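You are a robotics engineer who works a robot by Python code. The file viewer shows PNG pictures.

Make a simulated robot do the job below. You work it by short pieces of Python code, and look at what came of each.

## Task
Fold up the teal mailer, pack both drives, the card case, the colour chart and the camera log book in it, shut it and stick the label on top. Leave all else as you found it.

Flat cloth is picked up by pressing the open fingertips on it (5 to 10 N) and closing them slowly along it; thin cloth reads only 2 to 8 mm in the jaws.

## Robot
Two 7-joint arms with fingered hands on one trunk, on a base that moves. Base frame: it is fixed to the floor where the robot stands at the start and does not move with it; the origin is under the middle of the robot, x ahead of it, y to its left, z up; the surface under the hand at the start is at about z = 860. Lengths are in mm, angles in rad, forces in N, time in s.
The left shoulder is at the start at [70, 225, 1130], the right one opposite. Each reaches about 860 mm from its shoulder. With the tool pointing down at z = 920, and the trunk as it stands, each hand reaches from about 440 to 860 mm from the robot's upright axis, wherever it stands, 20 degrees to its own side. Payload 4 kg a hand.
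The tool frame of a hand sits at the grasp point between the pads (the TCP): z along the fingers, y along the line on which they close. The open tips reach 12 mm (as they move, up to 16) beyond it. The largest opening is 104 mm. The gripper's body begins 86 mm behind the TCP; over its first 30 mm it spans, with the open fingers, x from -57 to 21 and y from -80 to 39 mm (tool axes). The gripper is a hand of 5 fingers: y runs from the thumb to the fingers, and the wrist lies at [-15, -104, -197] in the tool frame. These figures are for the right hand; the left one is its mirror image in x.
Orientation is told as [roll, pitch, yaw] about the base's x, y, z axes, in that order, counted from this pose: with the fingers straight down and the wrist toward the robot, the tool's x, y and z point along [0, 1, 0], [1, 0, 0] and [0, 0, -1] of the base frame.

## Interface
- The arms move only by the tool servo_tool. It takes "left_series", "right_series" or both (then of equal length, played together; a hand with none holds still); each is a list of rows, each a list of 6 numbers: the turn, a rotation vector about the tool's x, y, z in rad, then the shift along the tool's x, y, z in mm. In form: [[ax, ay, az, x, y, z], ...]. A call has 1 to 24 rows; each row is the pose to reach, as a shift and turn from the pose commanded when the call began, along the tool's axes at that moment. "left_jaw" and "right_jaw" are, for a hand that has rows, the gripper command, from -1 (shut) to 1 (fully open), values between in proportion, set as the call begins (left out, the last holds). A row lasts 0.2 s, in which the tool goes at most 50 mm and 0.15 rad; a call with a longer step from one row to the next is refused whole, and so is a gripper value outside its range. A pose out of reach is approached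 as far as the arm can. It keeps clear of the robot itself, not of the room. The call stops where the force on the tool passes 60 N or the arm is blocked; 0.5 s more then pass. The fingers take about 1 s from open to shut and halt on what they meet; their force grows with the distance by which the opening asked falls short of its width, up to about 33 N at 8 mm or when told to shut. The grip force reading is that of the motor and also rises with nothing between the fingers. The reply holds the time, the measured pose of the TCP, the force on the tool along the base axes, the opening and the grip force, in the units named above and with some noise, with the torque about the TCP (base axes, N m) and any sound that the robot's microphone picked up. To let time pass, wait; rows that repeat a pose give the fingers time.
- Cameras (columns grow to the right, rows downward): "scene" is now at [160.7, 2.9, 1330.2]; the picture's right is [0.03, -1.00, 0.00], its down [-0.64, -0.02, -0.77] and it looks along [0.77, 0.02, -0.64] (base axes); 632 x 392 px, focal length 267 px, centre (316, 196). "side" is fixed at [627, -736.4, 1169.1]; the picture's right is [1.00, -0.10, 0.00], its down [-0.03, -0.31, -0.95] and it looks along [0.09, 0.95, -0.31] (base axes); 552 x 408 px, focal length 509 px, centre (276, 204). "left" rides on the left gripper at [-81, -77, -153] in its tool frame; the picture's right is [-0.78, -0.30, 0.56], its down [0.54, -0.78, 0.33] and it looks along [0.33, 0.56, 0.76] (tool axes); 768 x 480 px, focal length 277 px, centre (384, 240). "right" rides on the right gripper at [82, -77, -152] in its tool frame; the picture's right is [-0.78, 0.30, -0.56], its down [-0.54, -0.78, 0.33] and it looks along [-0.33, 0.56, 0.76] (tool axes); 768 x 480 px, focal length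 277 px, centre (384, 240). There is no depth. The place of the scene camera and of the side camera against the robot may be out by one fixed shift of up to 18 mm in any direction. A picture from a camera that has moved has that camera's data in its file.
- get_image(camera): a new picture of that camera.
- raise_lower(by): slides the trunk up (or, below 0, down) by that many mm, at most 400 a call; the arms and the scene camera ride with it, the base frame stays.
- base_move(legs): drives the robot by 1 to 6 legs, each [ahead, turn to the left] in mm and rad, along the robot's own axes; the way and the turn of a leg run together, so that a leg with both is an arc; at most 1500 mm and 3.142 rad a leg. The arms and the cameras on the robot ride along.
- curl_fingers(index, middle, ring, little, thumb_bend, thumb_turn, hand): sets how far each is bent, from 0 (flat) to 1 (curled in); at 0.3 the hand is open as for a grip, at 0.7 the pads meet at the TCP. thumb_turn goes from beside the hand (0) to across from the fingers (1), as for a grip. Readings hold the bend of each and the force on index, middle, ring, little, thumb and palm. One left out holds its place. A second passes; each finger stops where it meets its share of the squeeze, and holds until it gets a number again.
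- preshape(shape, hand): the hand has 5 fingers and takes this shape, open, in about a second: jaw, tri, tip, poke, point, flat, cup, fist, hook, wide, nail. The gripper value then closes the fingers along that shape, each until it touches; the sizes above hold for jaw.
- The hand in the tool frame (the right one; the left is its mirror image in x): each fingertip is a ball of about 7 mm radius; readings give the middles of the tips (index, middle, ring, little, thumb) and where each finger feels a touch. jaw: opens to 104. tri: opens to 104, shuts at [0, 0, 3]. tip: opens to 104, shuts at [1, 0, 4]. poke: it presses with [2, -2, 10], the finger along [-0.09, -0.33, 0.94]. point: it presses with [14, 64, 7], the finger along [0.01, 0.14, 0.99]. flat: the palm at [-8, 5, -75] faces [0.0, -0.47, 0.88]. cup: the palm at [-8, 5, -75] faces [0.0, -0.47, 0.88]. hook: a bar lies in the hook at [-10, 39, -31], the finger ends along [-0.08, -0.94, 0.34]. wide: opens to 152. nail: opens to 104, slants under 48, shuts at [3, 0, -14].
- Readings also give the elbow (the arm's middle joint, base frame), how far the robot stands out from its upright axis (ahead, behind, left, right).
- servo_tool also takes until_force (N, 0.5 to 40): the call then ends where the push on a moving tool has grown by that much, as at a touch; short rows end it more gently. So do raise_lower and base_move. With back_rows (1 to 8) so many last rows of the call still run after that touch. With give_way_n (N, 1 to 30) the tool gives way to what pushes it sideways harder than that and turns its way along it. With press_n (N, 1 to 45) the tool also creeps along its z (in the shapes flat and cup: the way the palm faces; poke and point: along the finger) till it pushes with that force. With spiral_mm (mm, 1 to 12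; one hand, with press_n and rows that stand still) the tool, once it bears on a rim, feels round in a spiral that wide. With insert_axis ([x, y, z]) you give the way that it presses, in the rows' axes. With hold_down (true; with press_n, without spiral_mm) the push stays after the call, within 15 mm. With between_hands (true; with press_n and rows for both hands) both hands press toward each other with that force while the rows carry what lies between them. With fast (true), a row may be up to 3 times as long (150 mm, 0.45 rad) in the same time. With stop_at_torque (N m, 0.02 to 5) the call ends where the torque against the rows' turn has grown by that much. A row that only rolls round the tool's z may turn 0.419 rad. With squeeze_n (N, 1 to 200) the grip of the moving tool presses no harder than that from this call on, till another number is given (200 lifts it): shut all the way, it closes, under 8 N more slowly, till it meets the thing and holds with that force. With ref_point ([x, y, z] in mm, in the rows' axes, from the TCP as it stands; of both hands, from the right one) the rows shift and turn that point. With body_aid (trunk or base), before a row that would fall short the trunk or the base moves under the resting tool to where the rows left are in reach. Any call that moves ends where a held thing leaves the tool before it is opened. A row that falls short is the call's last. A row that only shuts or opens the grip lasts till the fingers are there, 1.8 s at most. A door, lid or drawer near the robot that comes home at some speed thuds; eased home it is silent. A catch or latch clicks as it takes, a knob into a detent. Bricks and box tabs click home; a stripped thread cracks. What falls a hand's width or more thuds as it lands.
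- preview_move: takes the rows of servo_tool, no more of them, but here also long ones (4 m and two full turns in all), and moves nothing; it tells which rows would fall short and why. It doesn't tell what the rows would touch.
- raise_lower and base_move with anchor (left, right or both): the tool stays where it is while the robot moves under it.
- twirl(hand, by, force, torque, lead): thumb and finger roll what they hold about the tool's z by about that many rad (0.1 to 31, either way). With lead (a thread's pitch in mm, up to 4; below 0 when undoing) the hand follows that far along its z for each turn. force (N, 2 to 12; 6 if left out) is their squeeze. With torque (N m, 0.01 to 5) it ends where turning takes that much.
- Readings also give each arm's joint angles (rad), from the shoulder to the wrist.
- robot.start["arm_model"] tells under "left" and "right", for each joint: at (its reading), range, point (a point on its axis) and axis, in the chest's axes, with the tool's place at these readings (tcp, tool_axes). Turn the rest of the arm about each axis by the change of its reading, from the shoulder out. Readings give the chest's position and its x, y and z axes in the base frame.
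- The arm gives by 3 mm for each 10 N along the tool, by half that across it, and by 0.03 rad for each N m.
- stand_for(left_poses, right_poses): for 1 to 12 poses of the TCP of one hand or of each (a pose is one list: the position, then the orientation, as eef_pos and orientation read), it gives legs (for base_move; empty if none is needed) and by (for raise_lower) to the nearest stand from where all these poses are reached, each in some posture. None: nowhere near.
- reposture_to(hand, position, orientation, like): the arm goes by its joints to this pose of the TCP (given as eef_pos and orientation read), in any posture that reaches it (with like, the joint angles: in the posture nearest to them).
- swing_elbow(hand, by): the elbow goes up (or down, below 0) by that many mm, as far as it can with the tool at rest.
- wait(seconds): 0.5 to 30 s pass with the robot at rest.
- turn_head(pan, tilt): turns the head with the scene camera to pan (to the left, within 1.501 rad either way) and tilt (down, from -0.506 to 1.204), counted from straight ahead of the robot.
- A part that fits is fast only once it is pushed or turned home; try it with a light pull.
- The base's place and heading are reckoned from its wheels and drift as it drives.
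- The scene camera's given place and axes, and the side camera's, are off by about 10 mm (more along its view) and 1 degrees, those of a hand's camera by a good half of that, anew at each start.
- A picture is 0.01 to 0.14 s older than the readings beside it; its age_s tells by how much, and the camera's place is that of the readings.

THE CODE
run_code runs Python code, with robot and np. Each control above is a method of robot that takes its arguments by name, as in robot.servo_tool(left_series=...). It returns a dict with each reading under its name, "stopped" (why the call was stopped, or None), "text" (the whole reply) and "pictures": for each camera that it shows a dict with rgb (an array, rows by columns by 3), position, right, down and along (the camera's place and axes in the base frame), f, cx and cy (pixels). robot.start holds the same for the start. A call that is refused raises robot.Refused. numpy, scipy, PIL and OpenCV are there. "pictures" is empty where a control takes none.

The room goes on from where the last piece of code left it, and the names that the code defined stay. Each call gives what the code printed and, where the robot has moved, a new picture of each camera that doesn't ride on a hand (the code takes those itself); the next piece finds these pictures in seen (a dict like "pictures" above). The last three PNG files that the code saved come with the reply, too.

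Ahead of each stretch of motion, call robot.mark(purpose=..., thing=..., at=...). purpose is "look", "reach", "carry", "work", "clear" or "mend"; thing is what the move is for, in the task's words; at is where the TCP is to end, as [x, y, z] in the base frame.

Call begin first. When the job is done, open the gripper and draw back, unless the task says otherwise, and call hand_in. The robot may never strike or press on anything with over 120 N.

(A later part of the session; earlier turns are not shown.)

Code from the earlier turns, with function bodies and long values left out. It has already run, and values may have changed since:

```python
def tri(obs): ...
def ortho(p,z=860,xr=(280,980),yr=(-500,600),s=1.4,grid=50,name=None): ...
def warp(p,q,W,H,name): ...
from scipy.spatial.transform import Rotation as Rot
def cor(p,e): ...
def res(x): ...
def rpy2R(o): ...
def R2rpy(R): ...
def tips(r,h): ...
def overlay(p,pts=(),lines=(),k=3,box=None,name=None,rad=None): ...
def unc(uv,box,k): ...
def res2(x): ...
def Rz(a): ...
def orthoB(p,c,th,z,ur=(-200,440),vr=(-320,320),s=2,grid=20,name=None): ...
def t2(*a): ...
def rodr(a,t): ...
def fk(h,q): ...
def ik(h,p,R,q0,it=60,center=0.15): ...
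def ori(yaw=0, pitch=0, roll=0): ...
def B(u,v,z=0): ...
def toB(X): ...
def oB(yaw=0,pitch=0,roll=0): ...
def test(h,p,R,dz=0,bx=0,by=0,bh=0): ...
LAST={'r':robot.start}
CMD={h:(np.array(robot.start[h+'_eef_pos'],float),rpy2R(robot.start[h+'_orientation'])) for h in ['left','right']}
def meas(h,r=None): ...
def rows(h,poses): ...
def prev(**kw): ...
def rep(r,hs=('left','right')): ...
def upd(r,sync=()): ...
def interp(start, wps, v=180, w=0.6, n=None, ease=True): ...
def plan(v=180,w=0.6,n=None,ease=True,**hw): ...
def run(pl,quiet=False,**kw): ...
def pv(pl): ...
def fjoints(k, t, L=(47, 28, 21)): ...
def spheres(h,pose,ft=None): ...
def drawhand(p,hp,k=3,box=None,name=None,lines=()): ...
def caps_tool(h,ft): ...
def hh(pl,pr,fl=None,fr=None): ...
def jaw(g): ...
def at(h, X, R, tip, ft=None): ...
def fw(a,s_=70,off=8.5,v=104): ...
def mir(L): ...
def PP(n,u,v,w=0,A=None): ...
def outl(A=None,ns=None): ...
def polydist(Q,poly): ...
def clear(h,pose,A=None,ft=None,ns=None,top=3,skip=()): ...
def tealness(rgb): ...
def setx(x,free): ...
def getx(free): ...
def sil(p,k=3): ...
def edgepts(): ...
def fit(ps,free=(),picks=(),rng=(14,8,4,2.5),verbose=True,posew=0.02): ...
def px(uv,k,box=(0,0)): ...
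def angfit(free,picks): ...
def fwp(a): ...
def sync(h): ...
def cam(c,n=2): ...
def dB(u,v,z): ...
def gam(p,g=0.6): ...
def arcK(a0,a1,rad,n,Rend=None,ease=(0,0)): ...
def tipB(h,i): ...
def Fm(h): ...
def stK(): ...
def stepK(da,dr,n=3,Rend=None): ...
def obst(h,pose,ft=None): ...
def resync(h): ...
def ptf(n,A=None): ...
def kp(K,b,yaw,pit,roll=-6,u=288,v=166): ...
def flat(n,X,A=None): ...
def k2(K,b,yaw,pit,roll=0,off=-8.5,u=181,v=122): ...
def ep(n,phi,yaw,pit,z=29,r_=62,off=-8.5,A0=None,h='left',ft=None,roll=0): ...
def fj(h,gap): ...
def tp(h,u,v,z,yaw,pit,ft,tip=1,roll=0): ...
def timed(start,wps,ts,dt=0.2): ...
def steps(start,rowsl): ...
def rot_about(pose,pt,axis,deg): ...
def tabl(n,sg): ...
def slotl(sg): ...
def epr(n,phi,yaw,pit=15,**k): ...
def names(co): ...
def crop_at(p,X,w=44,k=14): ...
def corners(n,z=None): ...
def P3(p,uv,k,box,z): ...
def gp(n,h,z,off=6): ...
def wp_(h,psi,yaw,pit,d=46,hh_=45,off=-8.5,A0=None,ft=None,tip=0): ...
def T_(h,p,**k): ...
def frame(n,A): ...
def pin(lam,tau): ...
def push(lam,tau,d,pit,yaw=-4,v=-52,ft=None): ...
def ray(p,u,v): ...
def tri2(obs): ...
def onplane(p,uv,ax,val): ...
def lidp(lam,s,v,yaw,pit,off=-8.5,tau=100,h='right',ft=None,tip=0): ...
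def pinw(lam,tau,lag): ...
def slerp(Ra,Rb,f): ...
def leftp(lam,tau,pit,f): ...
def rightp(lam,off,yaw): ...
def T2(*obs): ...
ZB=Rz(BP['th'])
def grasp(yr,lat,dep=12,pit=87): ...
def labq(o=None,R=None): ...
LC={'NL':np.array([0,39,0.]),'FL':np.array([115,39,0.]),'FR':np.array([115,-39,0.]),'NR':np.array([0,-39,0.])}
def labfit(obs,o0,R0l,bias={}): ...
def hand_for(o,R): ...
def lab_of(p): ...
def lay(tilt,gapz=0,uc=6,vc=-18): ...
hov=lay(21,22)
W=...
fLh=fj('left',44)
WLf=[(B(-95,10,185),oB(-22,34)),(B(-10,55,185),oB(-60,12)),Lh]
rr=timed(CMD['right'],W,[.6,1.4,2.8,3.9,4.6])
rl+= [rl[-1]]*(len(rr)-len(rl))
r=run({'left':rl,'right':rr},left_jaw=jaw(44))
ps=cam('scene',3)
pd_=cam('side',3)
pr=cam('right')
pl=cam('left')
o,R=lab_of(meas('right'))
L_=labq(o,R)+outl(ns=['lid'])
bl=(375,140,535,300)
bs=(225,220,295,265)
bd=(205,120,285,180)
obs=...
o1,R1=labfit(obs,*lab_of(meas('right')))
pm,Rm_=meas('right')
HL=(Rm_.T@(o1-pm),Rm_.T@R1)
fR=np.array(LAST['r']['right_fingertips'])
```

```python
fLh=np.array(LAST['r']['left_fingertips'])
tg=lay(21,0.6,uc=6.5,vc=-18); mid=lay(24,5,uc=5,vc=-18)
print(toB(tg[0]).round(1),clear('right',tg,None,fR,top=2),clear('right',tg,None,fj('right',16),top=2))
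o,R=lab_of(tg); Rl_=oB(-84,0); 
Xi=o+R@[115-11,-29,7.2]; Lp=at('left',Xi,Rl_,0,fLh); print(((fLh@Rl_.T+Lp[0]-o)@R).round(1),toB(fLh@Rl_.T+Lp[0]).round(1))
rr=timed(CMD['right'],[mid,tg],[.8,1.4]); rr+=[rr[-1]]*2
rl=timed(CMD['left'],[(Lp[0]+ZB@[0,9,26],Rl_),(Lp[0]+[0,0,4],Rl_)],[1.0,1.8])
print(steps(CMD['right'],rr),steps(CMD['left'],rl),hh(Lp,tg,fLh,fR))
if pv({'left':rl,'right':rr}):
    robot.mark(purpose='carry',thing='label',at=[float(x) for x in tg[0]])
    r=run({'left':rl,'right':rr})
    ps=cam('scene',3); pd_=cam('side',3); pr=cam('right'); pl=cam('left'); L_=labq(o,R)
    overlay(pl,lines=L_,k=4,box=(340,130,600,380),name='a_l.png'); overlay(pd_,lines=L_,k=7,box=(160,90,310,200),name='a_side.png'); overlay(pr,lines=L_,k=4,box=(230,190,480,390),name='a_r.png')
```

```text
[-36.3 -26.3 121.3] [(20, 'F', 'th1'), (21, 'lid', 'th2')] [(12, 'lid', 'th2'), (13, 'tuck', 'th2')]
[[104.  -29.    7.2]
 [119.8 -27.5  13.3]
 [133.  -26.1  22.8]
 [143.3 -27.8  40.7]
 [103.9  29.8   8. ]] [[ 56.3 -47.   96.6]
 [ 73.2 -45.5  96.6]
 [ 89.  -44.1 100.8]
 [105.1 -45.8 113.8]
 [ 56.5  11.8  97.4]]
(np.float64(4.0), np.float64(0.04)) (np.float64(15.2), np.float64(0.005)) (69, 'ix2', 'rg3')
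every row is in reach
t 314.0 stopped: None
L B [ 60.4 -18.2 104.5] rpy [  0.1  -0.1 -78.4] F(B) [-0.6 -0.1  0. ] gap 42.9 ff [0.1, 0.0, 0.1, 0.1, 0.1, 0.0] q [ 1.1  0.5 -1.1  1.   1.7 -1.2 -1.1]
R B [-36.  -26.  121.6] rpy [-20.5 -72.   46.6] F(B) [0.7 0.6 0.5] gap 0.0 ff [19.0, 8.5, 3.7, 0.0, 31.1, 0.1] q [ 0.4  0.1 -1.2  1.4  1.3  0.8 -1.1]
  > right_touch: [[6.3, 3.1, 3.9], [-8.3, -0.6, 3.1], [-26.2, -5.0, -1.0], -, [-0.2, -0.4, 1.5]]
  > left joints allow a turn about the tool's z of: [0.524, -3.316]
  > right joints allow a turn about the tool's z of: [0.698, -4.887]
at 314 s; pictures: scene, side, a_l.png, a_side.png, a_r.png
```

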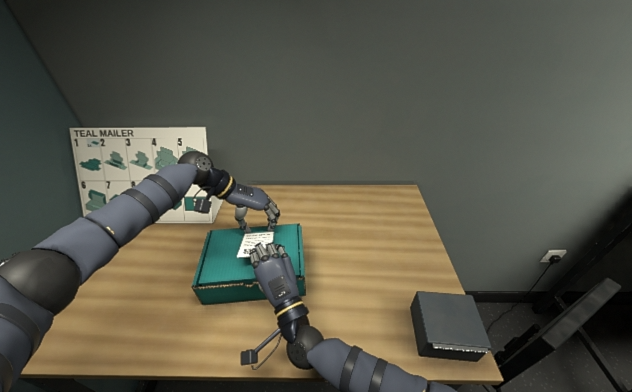

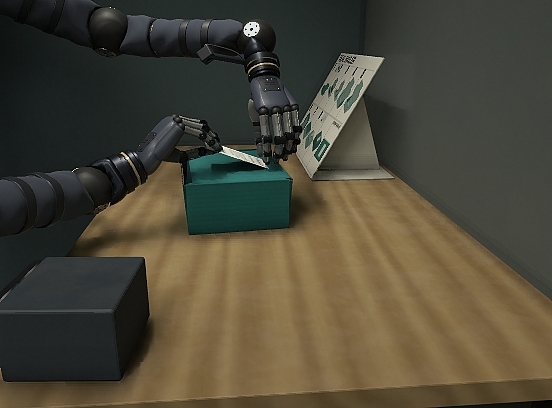

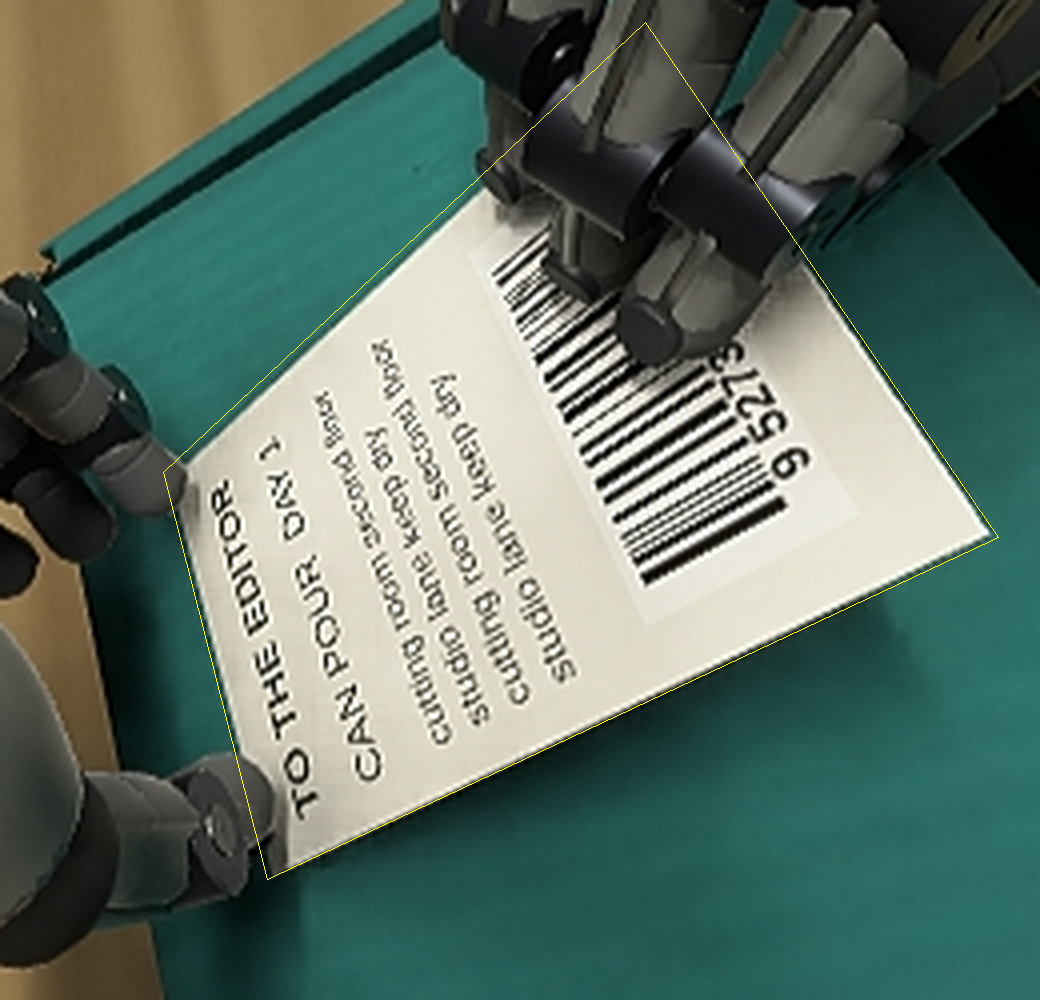

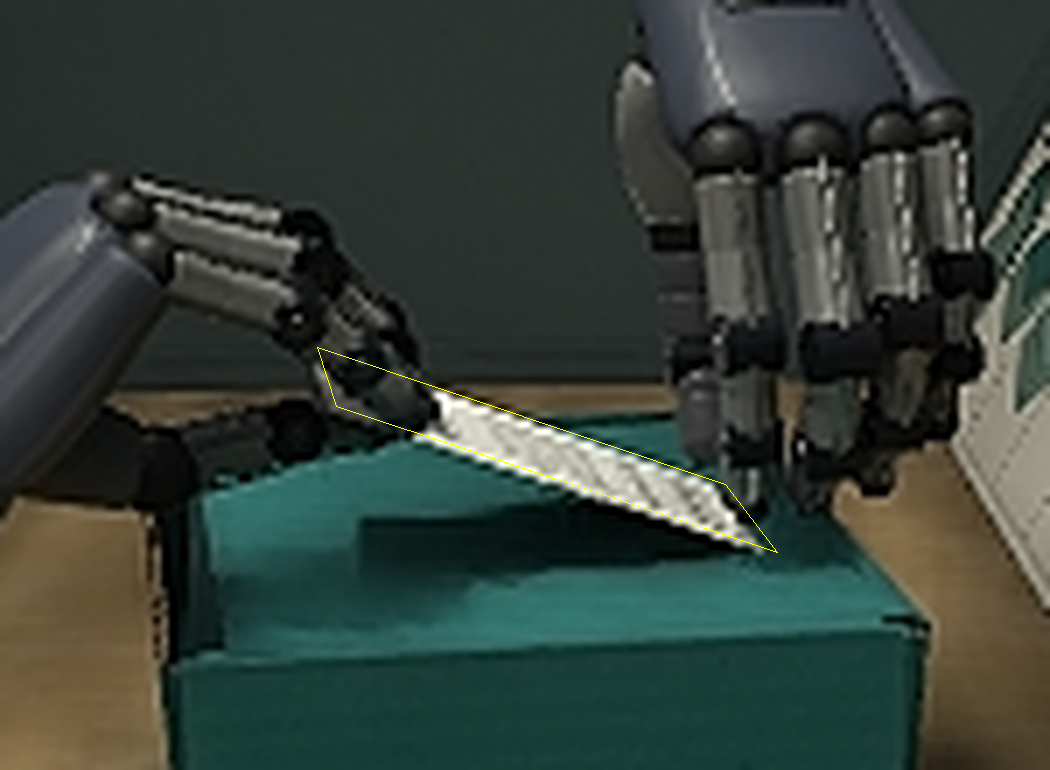

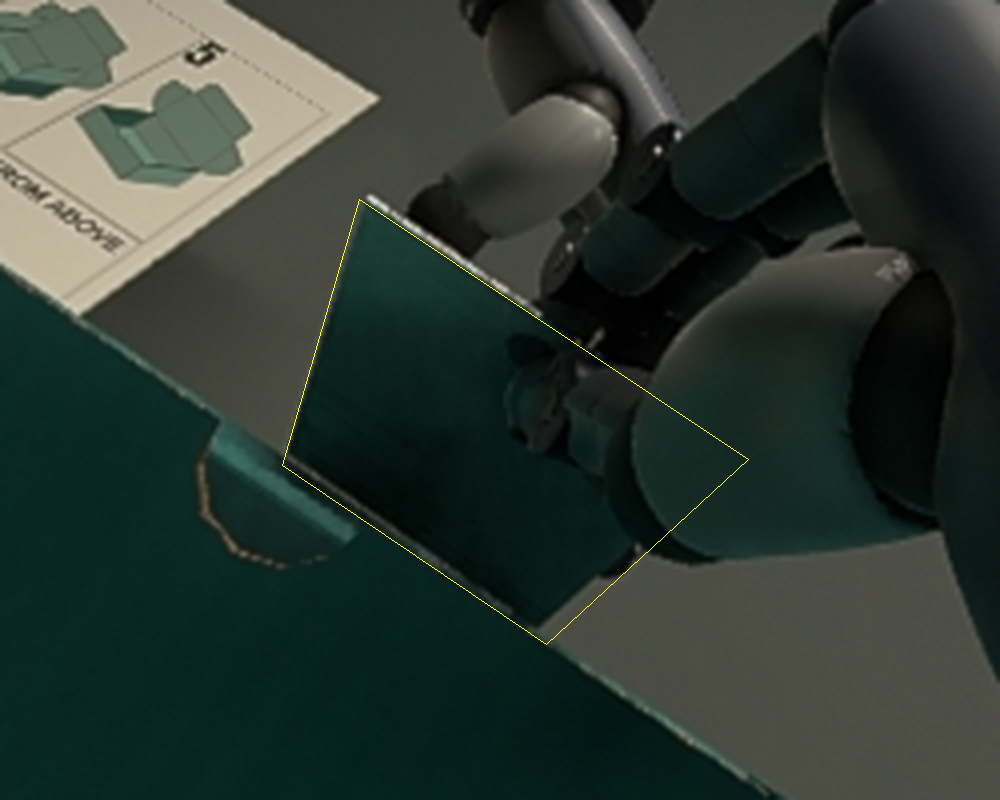

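```python
pL=(Lp[0]+ZB@[-2.5,0,0.5],Rl_)
robot.mark(purpose='work',thing='label',at=[float(x) for x in pL[0]])
r=run({'left':timed(CMD['left'],[pL],[.4])+[pL]*3},press_n=3,hold_down=True)
print(toB(tips(r,'left')).round(1))
ok=(not r['stopped']) and r['left_wrist_force'][2]>1.2
if ok:
    p0,R0_=CMD['right']
    W=[(p0+ZB@[0,0,-1],R0_),(p0+ZB@[-10,-2,-3],R0_),(p0+ZB@[-38,-10,0],R0_),(p0+ZB@[-62,-25,14],R0_)]
    rr=timed(CMD['right'],W,[.6,1.2,2.0,2.6]); print([clear('right',p,None,fj('right',16),top=1)[0][0] for p in rr])
    robot.mark(purpose='clear',thing='label',at=[float(x) for x in rr[-1][0]])
    r=run({'right':rr},right_jaw=jaw(14)); rep(r,('left',)); print(toB(tips(r,'left')).round(1))
ps=cam('scene',3); pd_=cam('side',3); pr=cam('right'); pl=cam('left'); L_=labq(B(-51,-18,85),ZB)
overlay(pl,lines=L_,k=3,box=(300,100,680,430),name='a_l.png'); overlay(pd_,lines=L_,k=7,box=(160,90,310,200),name='a_side.png'); overlay(ps,lines=L_,k=6,box=(180,190,340,320),name='a_scene.png')
```

```text
t 315.4 stopped: None
L B [ 57.4 -16.5 101.3] rpy [  0.2  -0.2 -78.3] F(B) [1.3 0.6 3.5] gap 44.0 ff [2.4, 0.1, 0.1, 0.0, 1.6, 0.0] q [ 1.1  0.5 -1.1  1.   1.7 -1.2 -1.1]
  > left_mean force: [1.06, 0.24, 3.93]
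  > left_touch: [[-9.9, 30.7, 12.1], -, -, -, [-3.0, -34.2, 11.1]]
  > right_mean force: [-0.27, -0.05, -0.19]
  > right_touch: [[7.0, 2.6, 3.5], [-7.5, -1.0, 3.0], [-25.6, -5.7, -0.9], -, [0.5, 0.0, 1.9]]
  > left joints allow a turn about the tool's z of: [0.698, -3.316]
[[ 54.5 -45.7  97.3]
 [ 71.5 -44.2  97.3]
 [ 87.2 -42.7 101.6]
 [103.2 -44.4 114.6]
 [ 54.8  12.8  97.6]]
[11, 11, 11, 10, 9, 9, 9, 10, 10, 13, 18, 25, 30]
t 319.3 stopped: None
R B [-100.   -50.4  135. ] rpy [-20.5 -71.8  46.5] F(B) [0.7 0.3 0.2] gap 14.9 ff [0.1, 0.1, 0.0, 0.0, 0.0, 0.1] q [ 0.3  0.2 -1.2  1.6  1.3  0.7 -1.2]
  > left_touch: [[-10.4, 31.6, 11.5], -, -, -, [-3.4, -33.3, 11.6]]
  > right joints allow a turn about the tool's z of: [1.047, -0.698]
t 319.3 stopped: None
L B [ 56.8 -18.4  97.4] rpy [  0.1  -0.2 -78.3] F(B) [-0.7  0.5  3.8] gap 44.0 ff [2.7, 0.0, 0.0, 0.0, 1.4, 0.1] q [ 1.1  0.5 -1.1  1.   1.7 -1.2 -1.1]
  > left_touch: [[-10.4, 31.6, 11.5], -, -, -, [-3.4, -33.3, 11.6]]
  > right joints allow a turn about the tool's z of: [1.047, -0.698]
[[ 53.9 -47.6  93.4]
 [ 70.9 -46.1  93.4]
 [ 86.6 -44.6  97.6]
 [102.7 -46.2 110.6]
 [ 53.2  12.   94.3]]
at 319 s; pictures: scene, side, a_l.png, a_side.png, a_scene.png
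```

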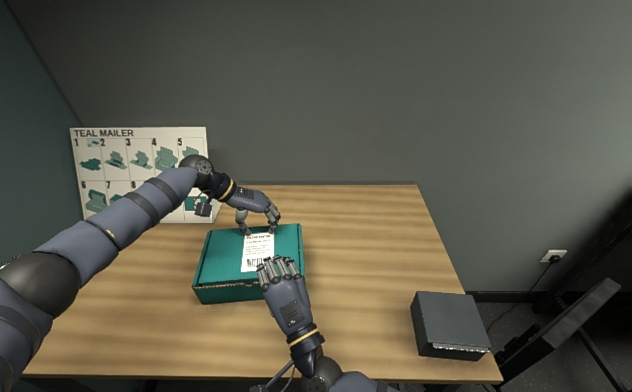

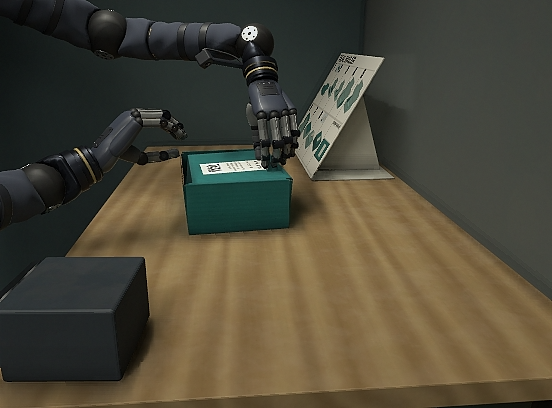

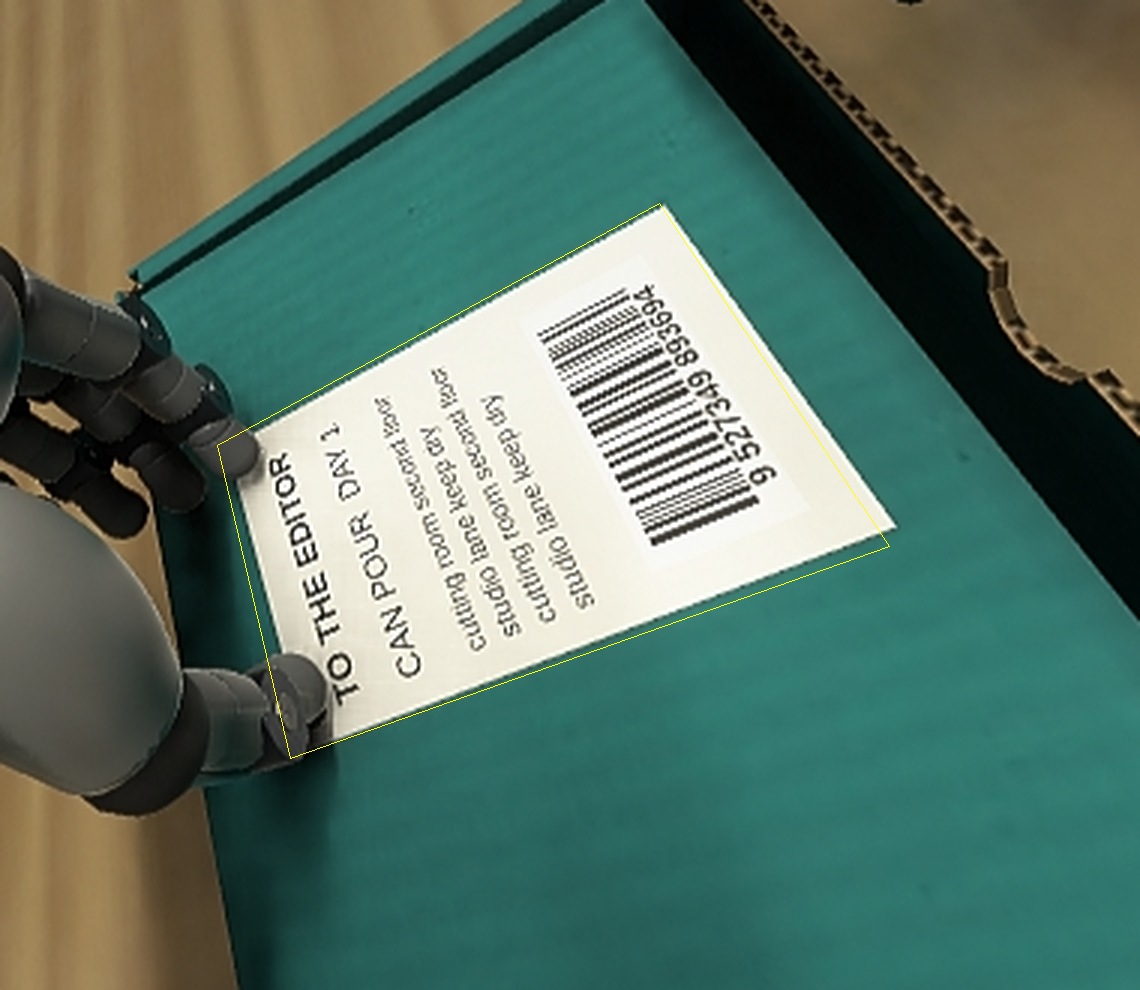

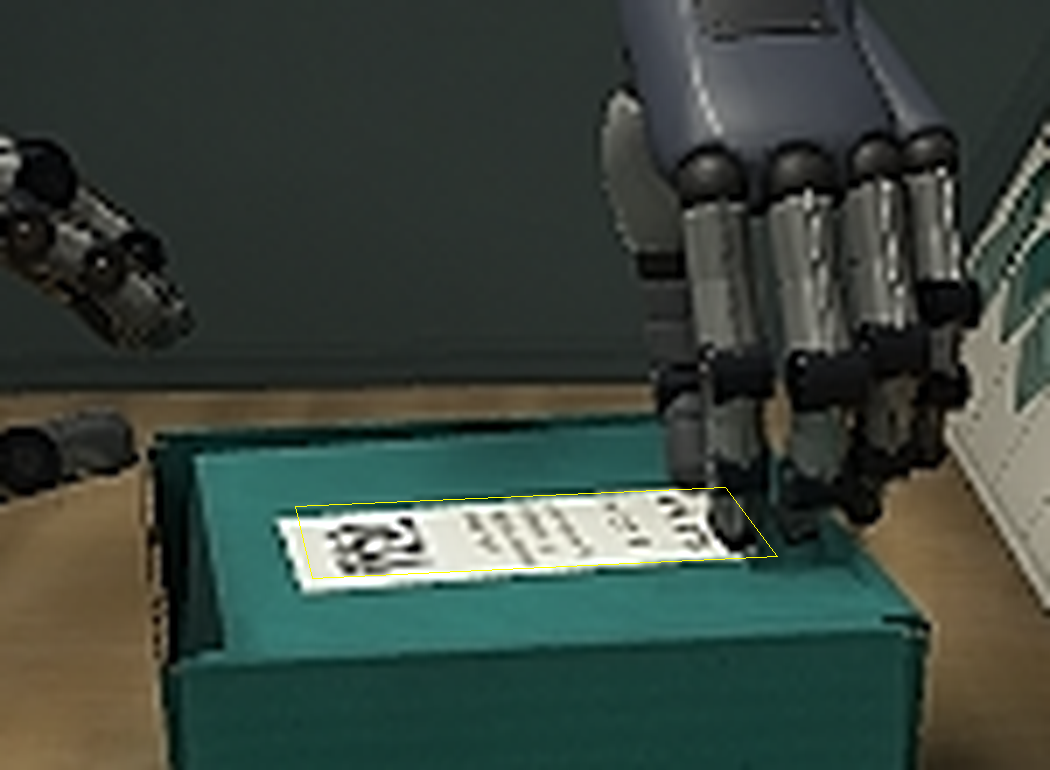

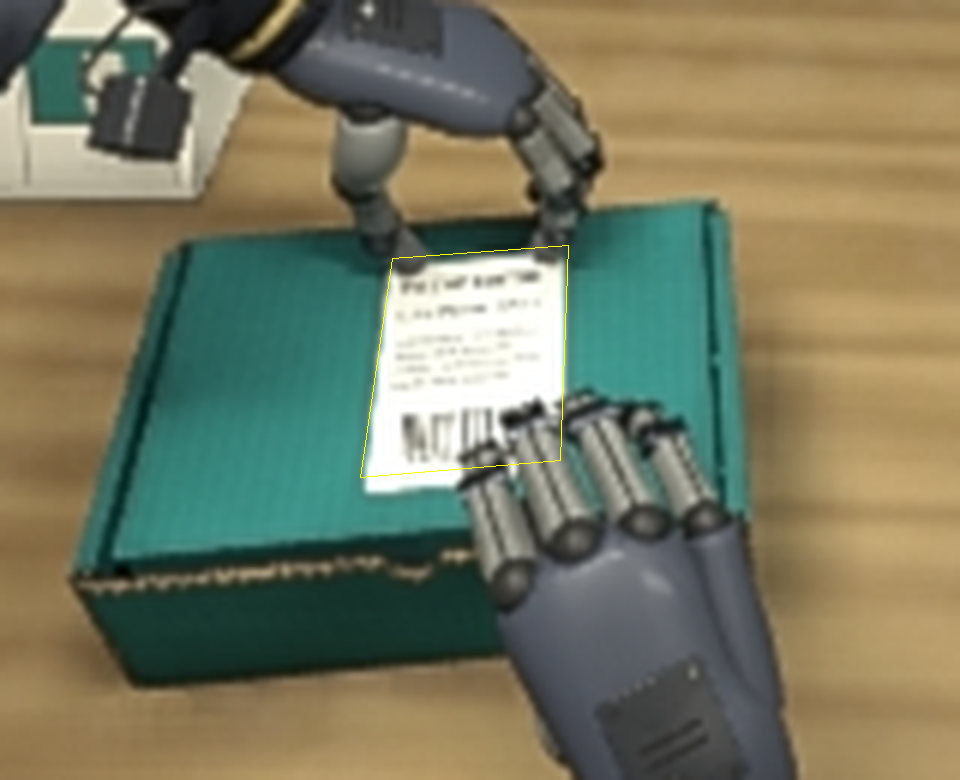

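```python
resync('left'); p0,R0_=CMD['left']
robot.mark(purpose='work',thing='label',at=[float(x) for x in p0])
r=run({'left':[(p0,R0_)]*4},press_n=10)
if not r['stopped']:
    c=(B(3,-19,97.5),Rl_)
    rl=timed(CMD['left'],[(B(50,-18,108),Rl_),(B(22,-19,113),Rl_),(c[0]+[0,0,3],Rl_)],[.5,1.1,1.8])
    p1,R1_=CMD['right']; rest=(np.array([425,-75,1035.]),ori(25,58))
    rr=timed(CMD['right'],[(p1+ZB@[-40,-45,18],slerp(R1_,rest[1],.35)),rest],[.8,1.8]); print(steps(CMD['right'],rr),min(obst('right',p,fj('right',60))[0] for p in rr))
    robot.mark(purpose='work',thing='label',at=[float(x) for x in c[0]])
    r=run({'left':rl[:2],'right':rr[:2]},quiet=True)
    r=run({'left':rl[2:],'right':rr[2:]},left_jaw=jaw(8),right_jaw=1)
    if not r['stopped']:
        r=run({'left':[(c[0]-[0,0,1],Rl_)]*5},press_n=10); print(toB(tips(r,'left')).round(1))
ps=cam('scene',3); pd_=cam('side',3); pl=cam('left')
overlay(pl,lines=L_,k=3,box=(250,100,680,450),name='a_l.png'); overlay(ps,lines=L_,k=6,box=(180,190,340,320),name='a_scene.png')
```

```text
t 320.3 stopped: None
L B [ 56.8 -18.5  97.1] rpy [  0.2  -0.3 -78.2] F(B) [-0.3  0.5  9.8] gap 44.3 ff [4.4, 0.2, 0.0, 0.0, 5.2, 0.0] q [ 1.1  0.5 -1.1  1.   1.7 -1.2 -1.1]
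  > left_mean force: [-0.54, 0.0, 7.41]
  > left_touch: [[-10.5, 29.8, 11.1], -, -, -, [-4.1, -33.9, 12.1]]
  > right_mean force: [-0.01, 0.0, 0.12]
  > left joints allow a turn about the tool's z of: [0.524, -3.316]
(np.float64(43.3), np.float64(0.049)) (125, 'disp', 'th2')
t 323.8 stopped: None
L B [  1.7 -17.9  99.4] rpy [ -0.2   0.4 -78.8] F(B) [ 0.4 -0.3 -0.1] gap 9.6 ff [0.1, 0.0, 0.0, 0.0, 0.0, 0.0] q [ 1.   0.7 -1.1  1.3  1.6 -1.2 -0.9]
R B [-231.  -229.4  175.1] rpy [  0.2 -58.2  24.9] F(B) [ 1.2  0.2 -1. ] gap 96.1 ff [0.0, 0.0, 0.0, 0.1, 0.0, 0.1] q [-0.2  0.9 -1.   2.4  1.7  0.7 -1.4]
  > left joints allow a turn about the tool's z of: [2.094, -3.665]
  > right joints allow a turn about the tool's z of: [0.873, -1.396]
t 325.3 stopped: None
L B [  3.9 -20.4  95.5] rpy [  0.   -0.1 -78.7] F(B) [0.1 0.1 9.1] gap 7.2 ff [2.6, 2.1, 0.0, 0.1, 4.5, 0.0] q [ 1.   0.7 -1.1  1.3  1.6 -1.1 -0.9]
  > left_mean force: [0.4, -0.31, 10.08]
  > left_touch: [[-9.8, 8.4, 10.9], [11.0, 8.2, 10.5], -, -, [-2.7, -9.7, 11.0]]
  > right_mean force: [0.09, -0.05, 0.05]
  > left joints allow a turn about the tool's z of: [1.92, -3.665]
[[ -1.3 -30.3  92.6]
 [ 15.3 -28.5  91.9]
 [ 32.2 -29.3  95.4]
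 [ 47.9 -29.2 108.5]
 [  4.  -12.5  94. ]]
at 326 s; pictures: scene, side, a_l.png, a_scene.png
```

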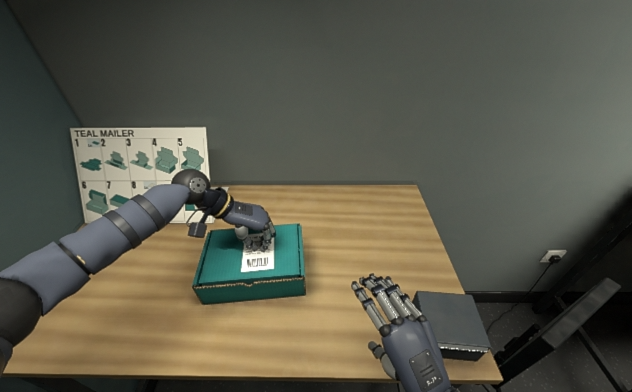

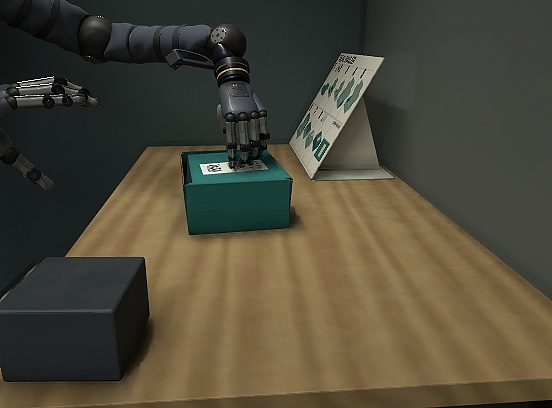

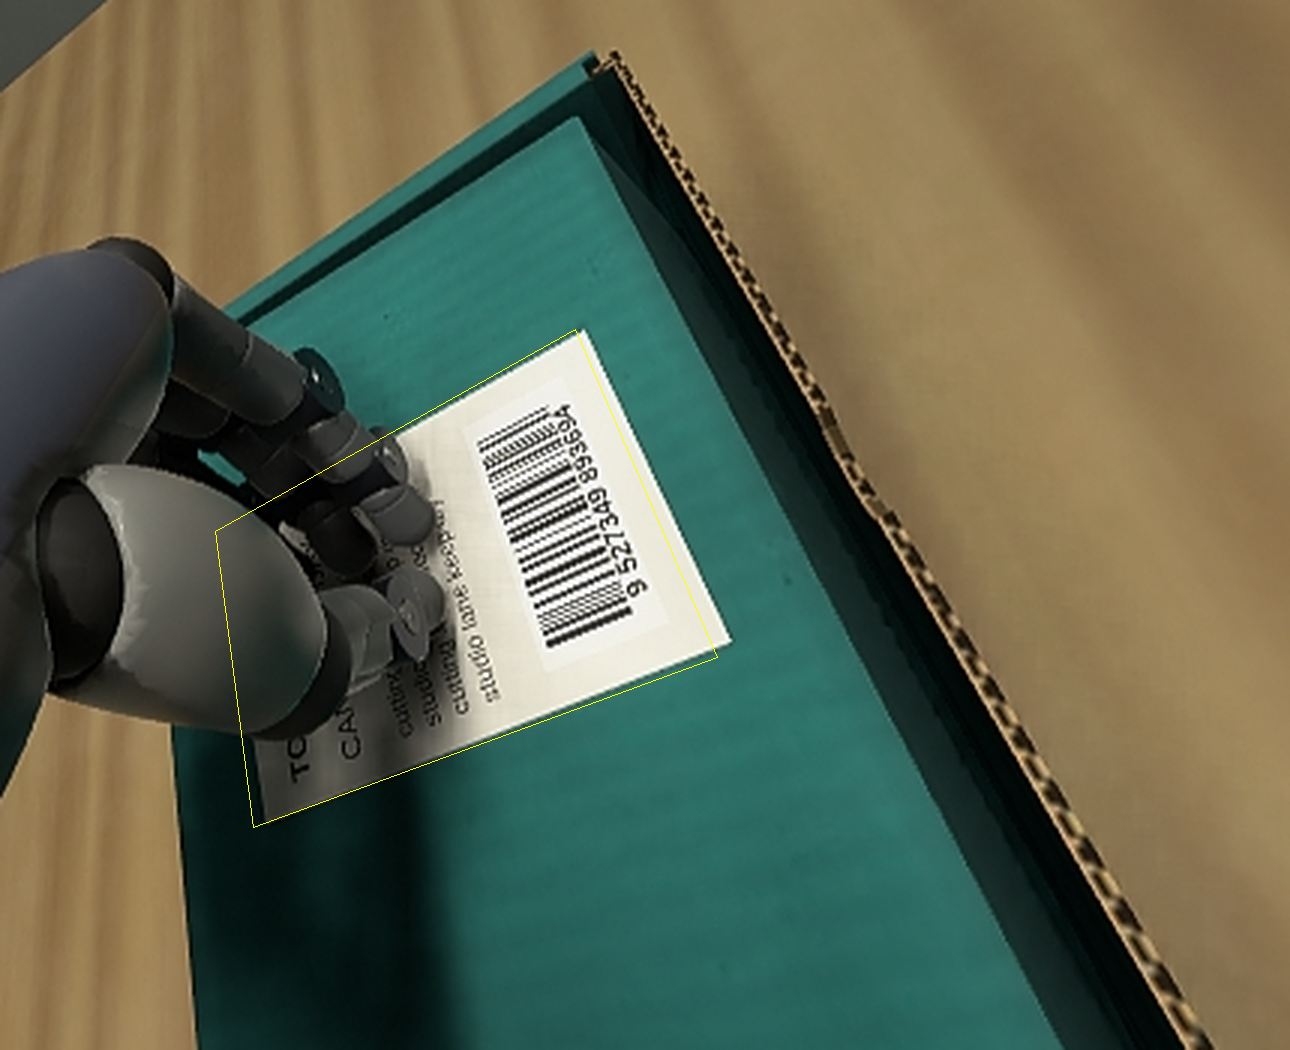

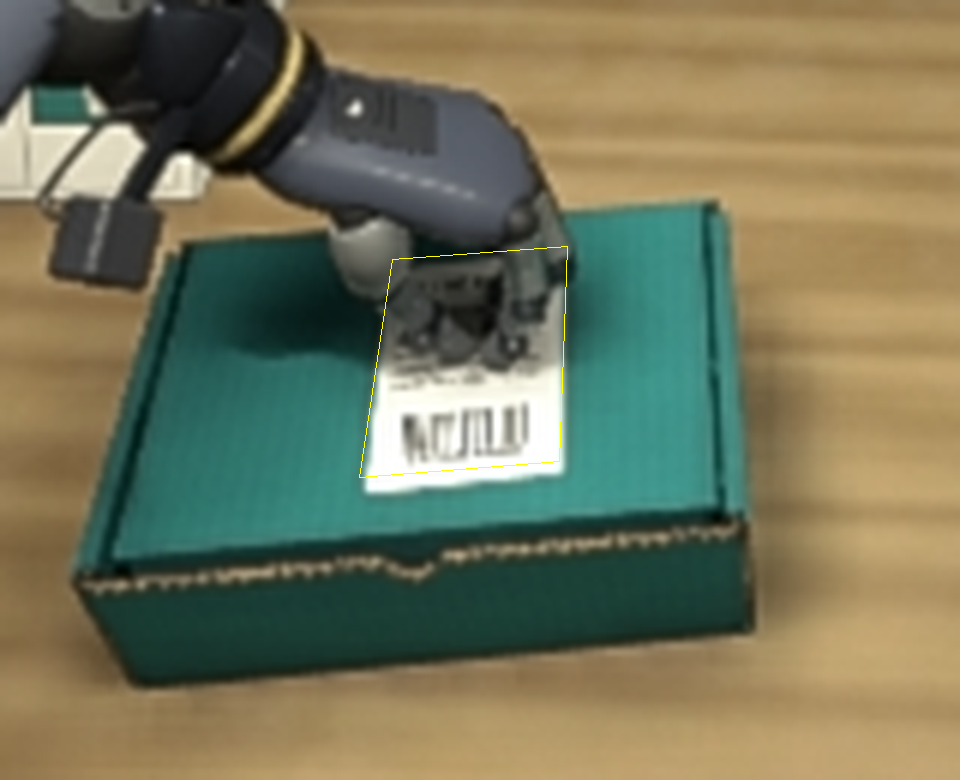

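```python
ps0=ps; p0,R0_=CMD['left']; p0=p0+[0,0,1.5]
rl=[(p0+ZB@[-a,0,0],R0_) for a in (0,0.5,3,6.5,10,12)]
robot.mark(purpose='work',thing='label',at=[float(x) for x in rl[-1][0]])
r=run({'left':rl},press_n=3)
ps=cam('scene',3); pd_=cam('side',3); pl=cam('left')
overlay(pl,lines=L_+outl(ns=['lid']),k=3,box=(250,100,680,450),name='a_l.png'); overlay(ps,lines=L_,k=6,box=(180,190,340,320),name='a_scene.png')
```

```text
t 327.3 stopped: None
L B [ -9.  -19.3  95.7] rpy [ -0.1   0.2 -78.7] F(B) [ 1.7 -0.8  3.5] gap 8.4 ff [0.0, 3.6, 0.0, 0.0, 0.1, 0.1] q [ 1.   0.7 -1.1  1.4  1.6 -1.1 -0.9]
  > left_touch: [-, [11.2, 11.0, 11.6], -, -, -]
  > left joints allow a turn about the tool's z of: [2.094, -3.491]
at 328 s; pictures: scene, side, a_l.png, a_scene.png
```

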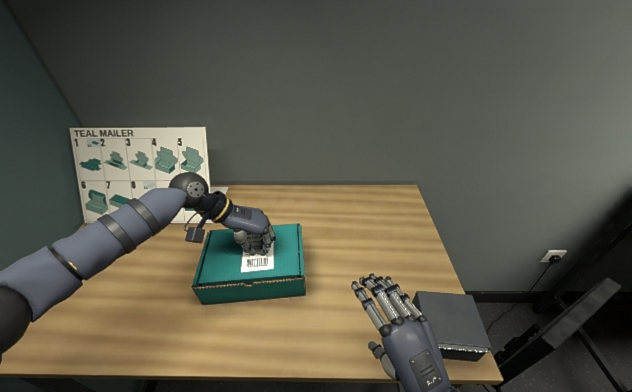

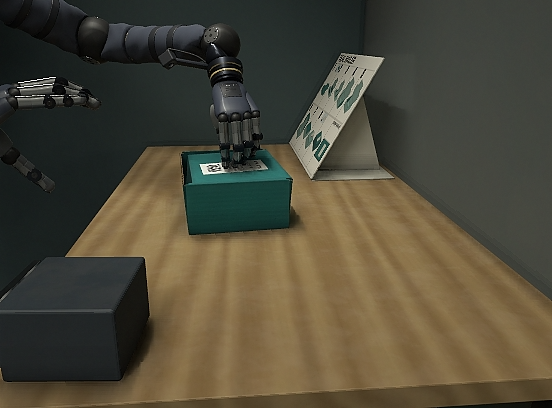

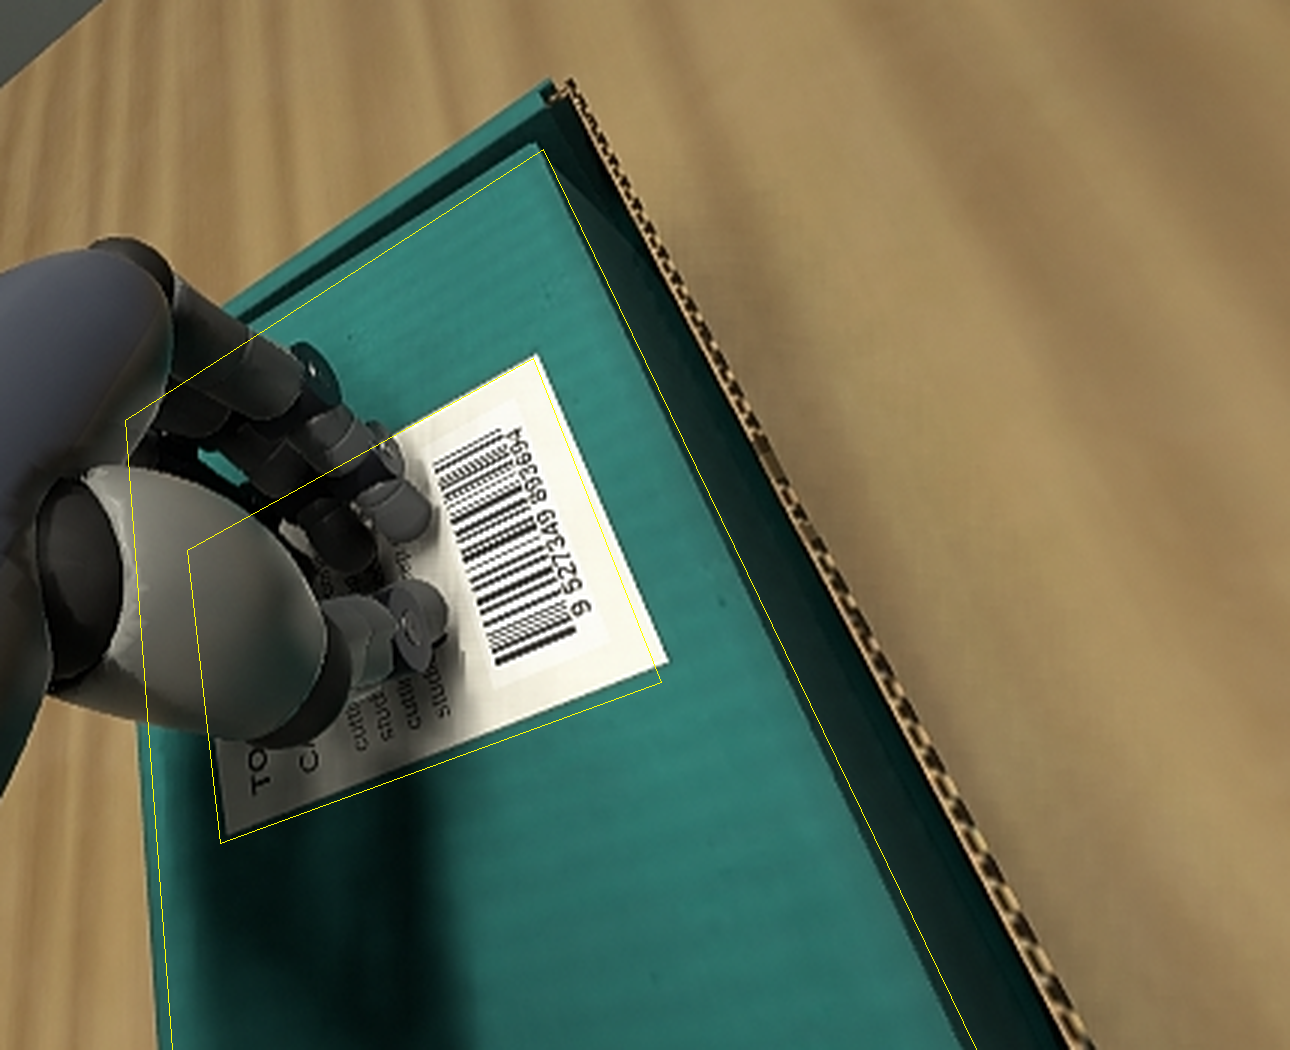

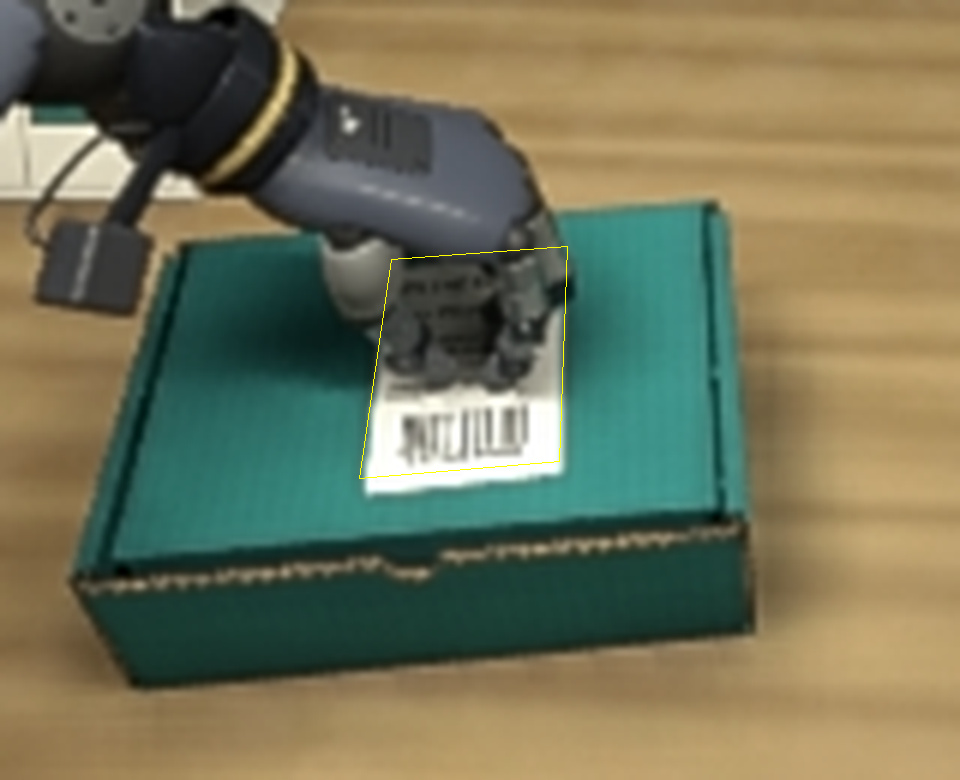

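```python
c=(B(-39,-19.5,95),Rl_)
rl=timed(CMD['left'],[(B(-13,-19,104),Rl_),(B(-32,-19.5,107),Rl_),(c[0]+[0,0,4],Rl_)],[.4,.9,1.4])
robot.mark(purpose='work',thing='label',at=[float(x) for x in c[0]])
r=run({'left':rl},left_jaw=jaw(44),quiet=True)
if not r['stopped']:
    r=run({'left':[(c[0]-[0,0,1],Rl_)]*5},press_n=10); print(toB(tips(r,'left')).round(1))
if not r['stopped']:
    p0,R0_=CMD['left']; restL=(np.array([500,345,1075.]),ori(-45,25))
    rl=timed(CMD['left'],[(p0+[0,1,16],R0_),(p0+[-18,38,65],slerp(R0_,restL[1],.25)),restL],[.4,1.1,2.4]); print(steps(CMD['left'],rl))
    if pv({'left':rl}):
        robot.mark(purpose='clear',thing='label',at=[float(x) for x in restL[0]])
        r=run({'left':rl[:2]},quiet=True); r=run({'left':rl[2:]},left_jaw=1)
ps=cam('scene',3); pd_=cam('side',3); pl=cam('left'); pr=cam('right')
overlay(pl,k=1.6,name='a_l.png'); overlay(ps,k=6,box=(180,190,340,320),name='a_scene.png'); overlay(pd_,k=6,box=(160,120,320,250),name='a_side.png')
```

```text
t 331.1 stopped: None
L B [-37.8 -19.7  95.7] rpy [  0.2  -0.5 -78.4] F(B) [-0.8  0.5 11.3] gap 42.1 ff [1.0, 5.7, 0.0, 0.0, 4.6, 0.0] q [ 0.9  0.8 -1.1  1.5  1.6 -1.1 -0.8]
  > left_mean force: [-1.05, 0.19, 10.55]
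  > left_touch: [[-9.4, 30.0, 11.5], [14.6, 26.5, 11.7], -, -, [-3.6, -33.3, 11.6]]
  > right_mean force: [-0.31, 0.24, -0.05]
  > left joints allow a turn about the tool's z of: [2.443, -2.269]
[[-40.6 -49.3  90.6]
 [-24.1 -46.7  92.1]
 [ -7.6 -47.1  96.5]
 [  9.2 -46.5 108.2]
 [-40.2   9.8  92.5]]
(np.float64(38.1), np.float64(0.11))
every row is in reach
t 334.7 stopped: None
L B [-114.4  182.6  214.2] rpy [ -0.1 -24.4 -44.7] F(B) [ 1.2 -0.9 -0.5] gap 101.6 ff [0.0, 0.0, 0.0, 0.0, 0.0, 0.0] q [ 0.6  1.8 -1.   2.   2.8 -0.4 -1.5]
  > left joints allow a turn about the tool's z of: [2.793, -1.222]
at 335 s; pictures: scene, side, a_l.png, a_scene.png, a_side.png
```

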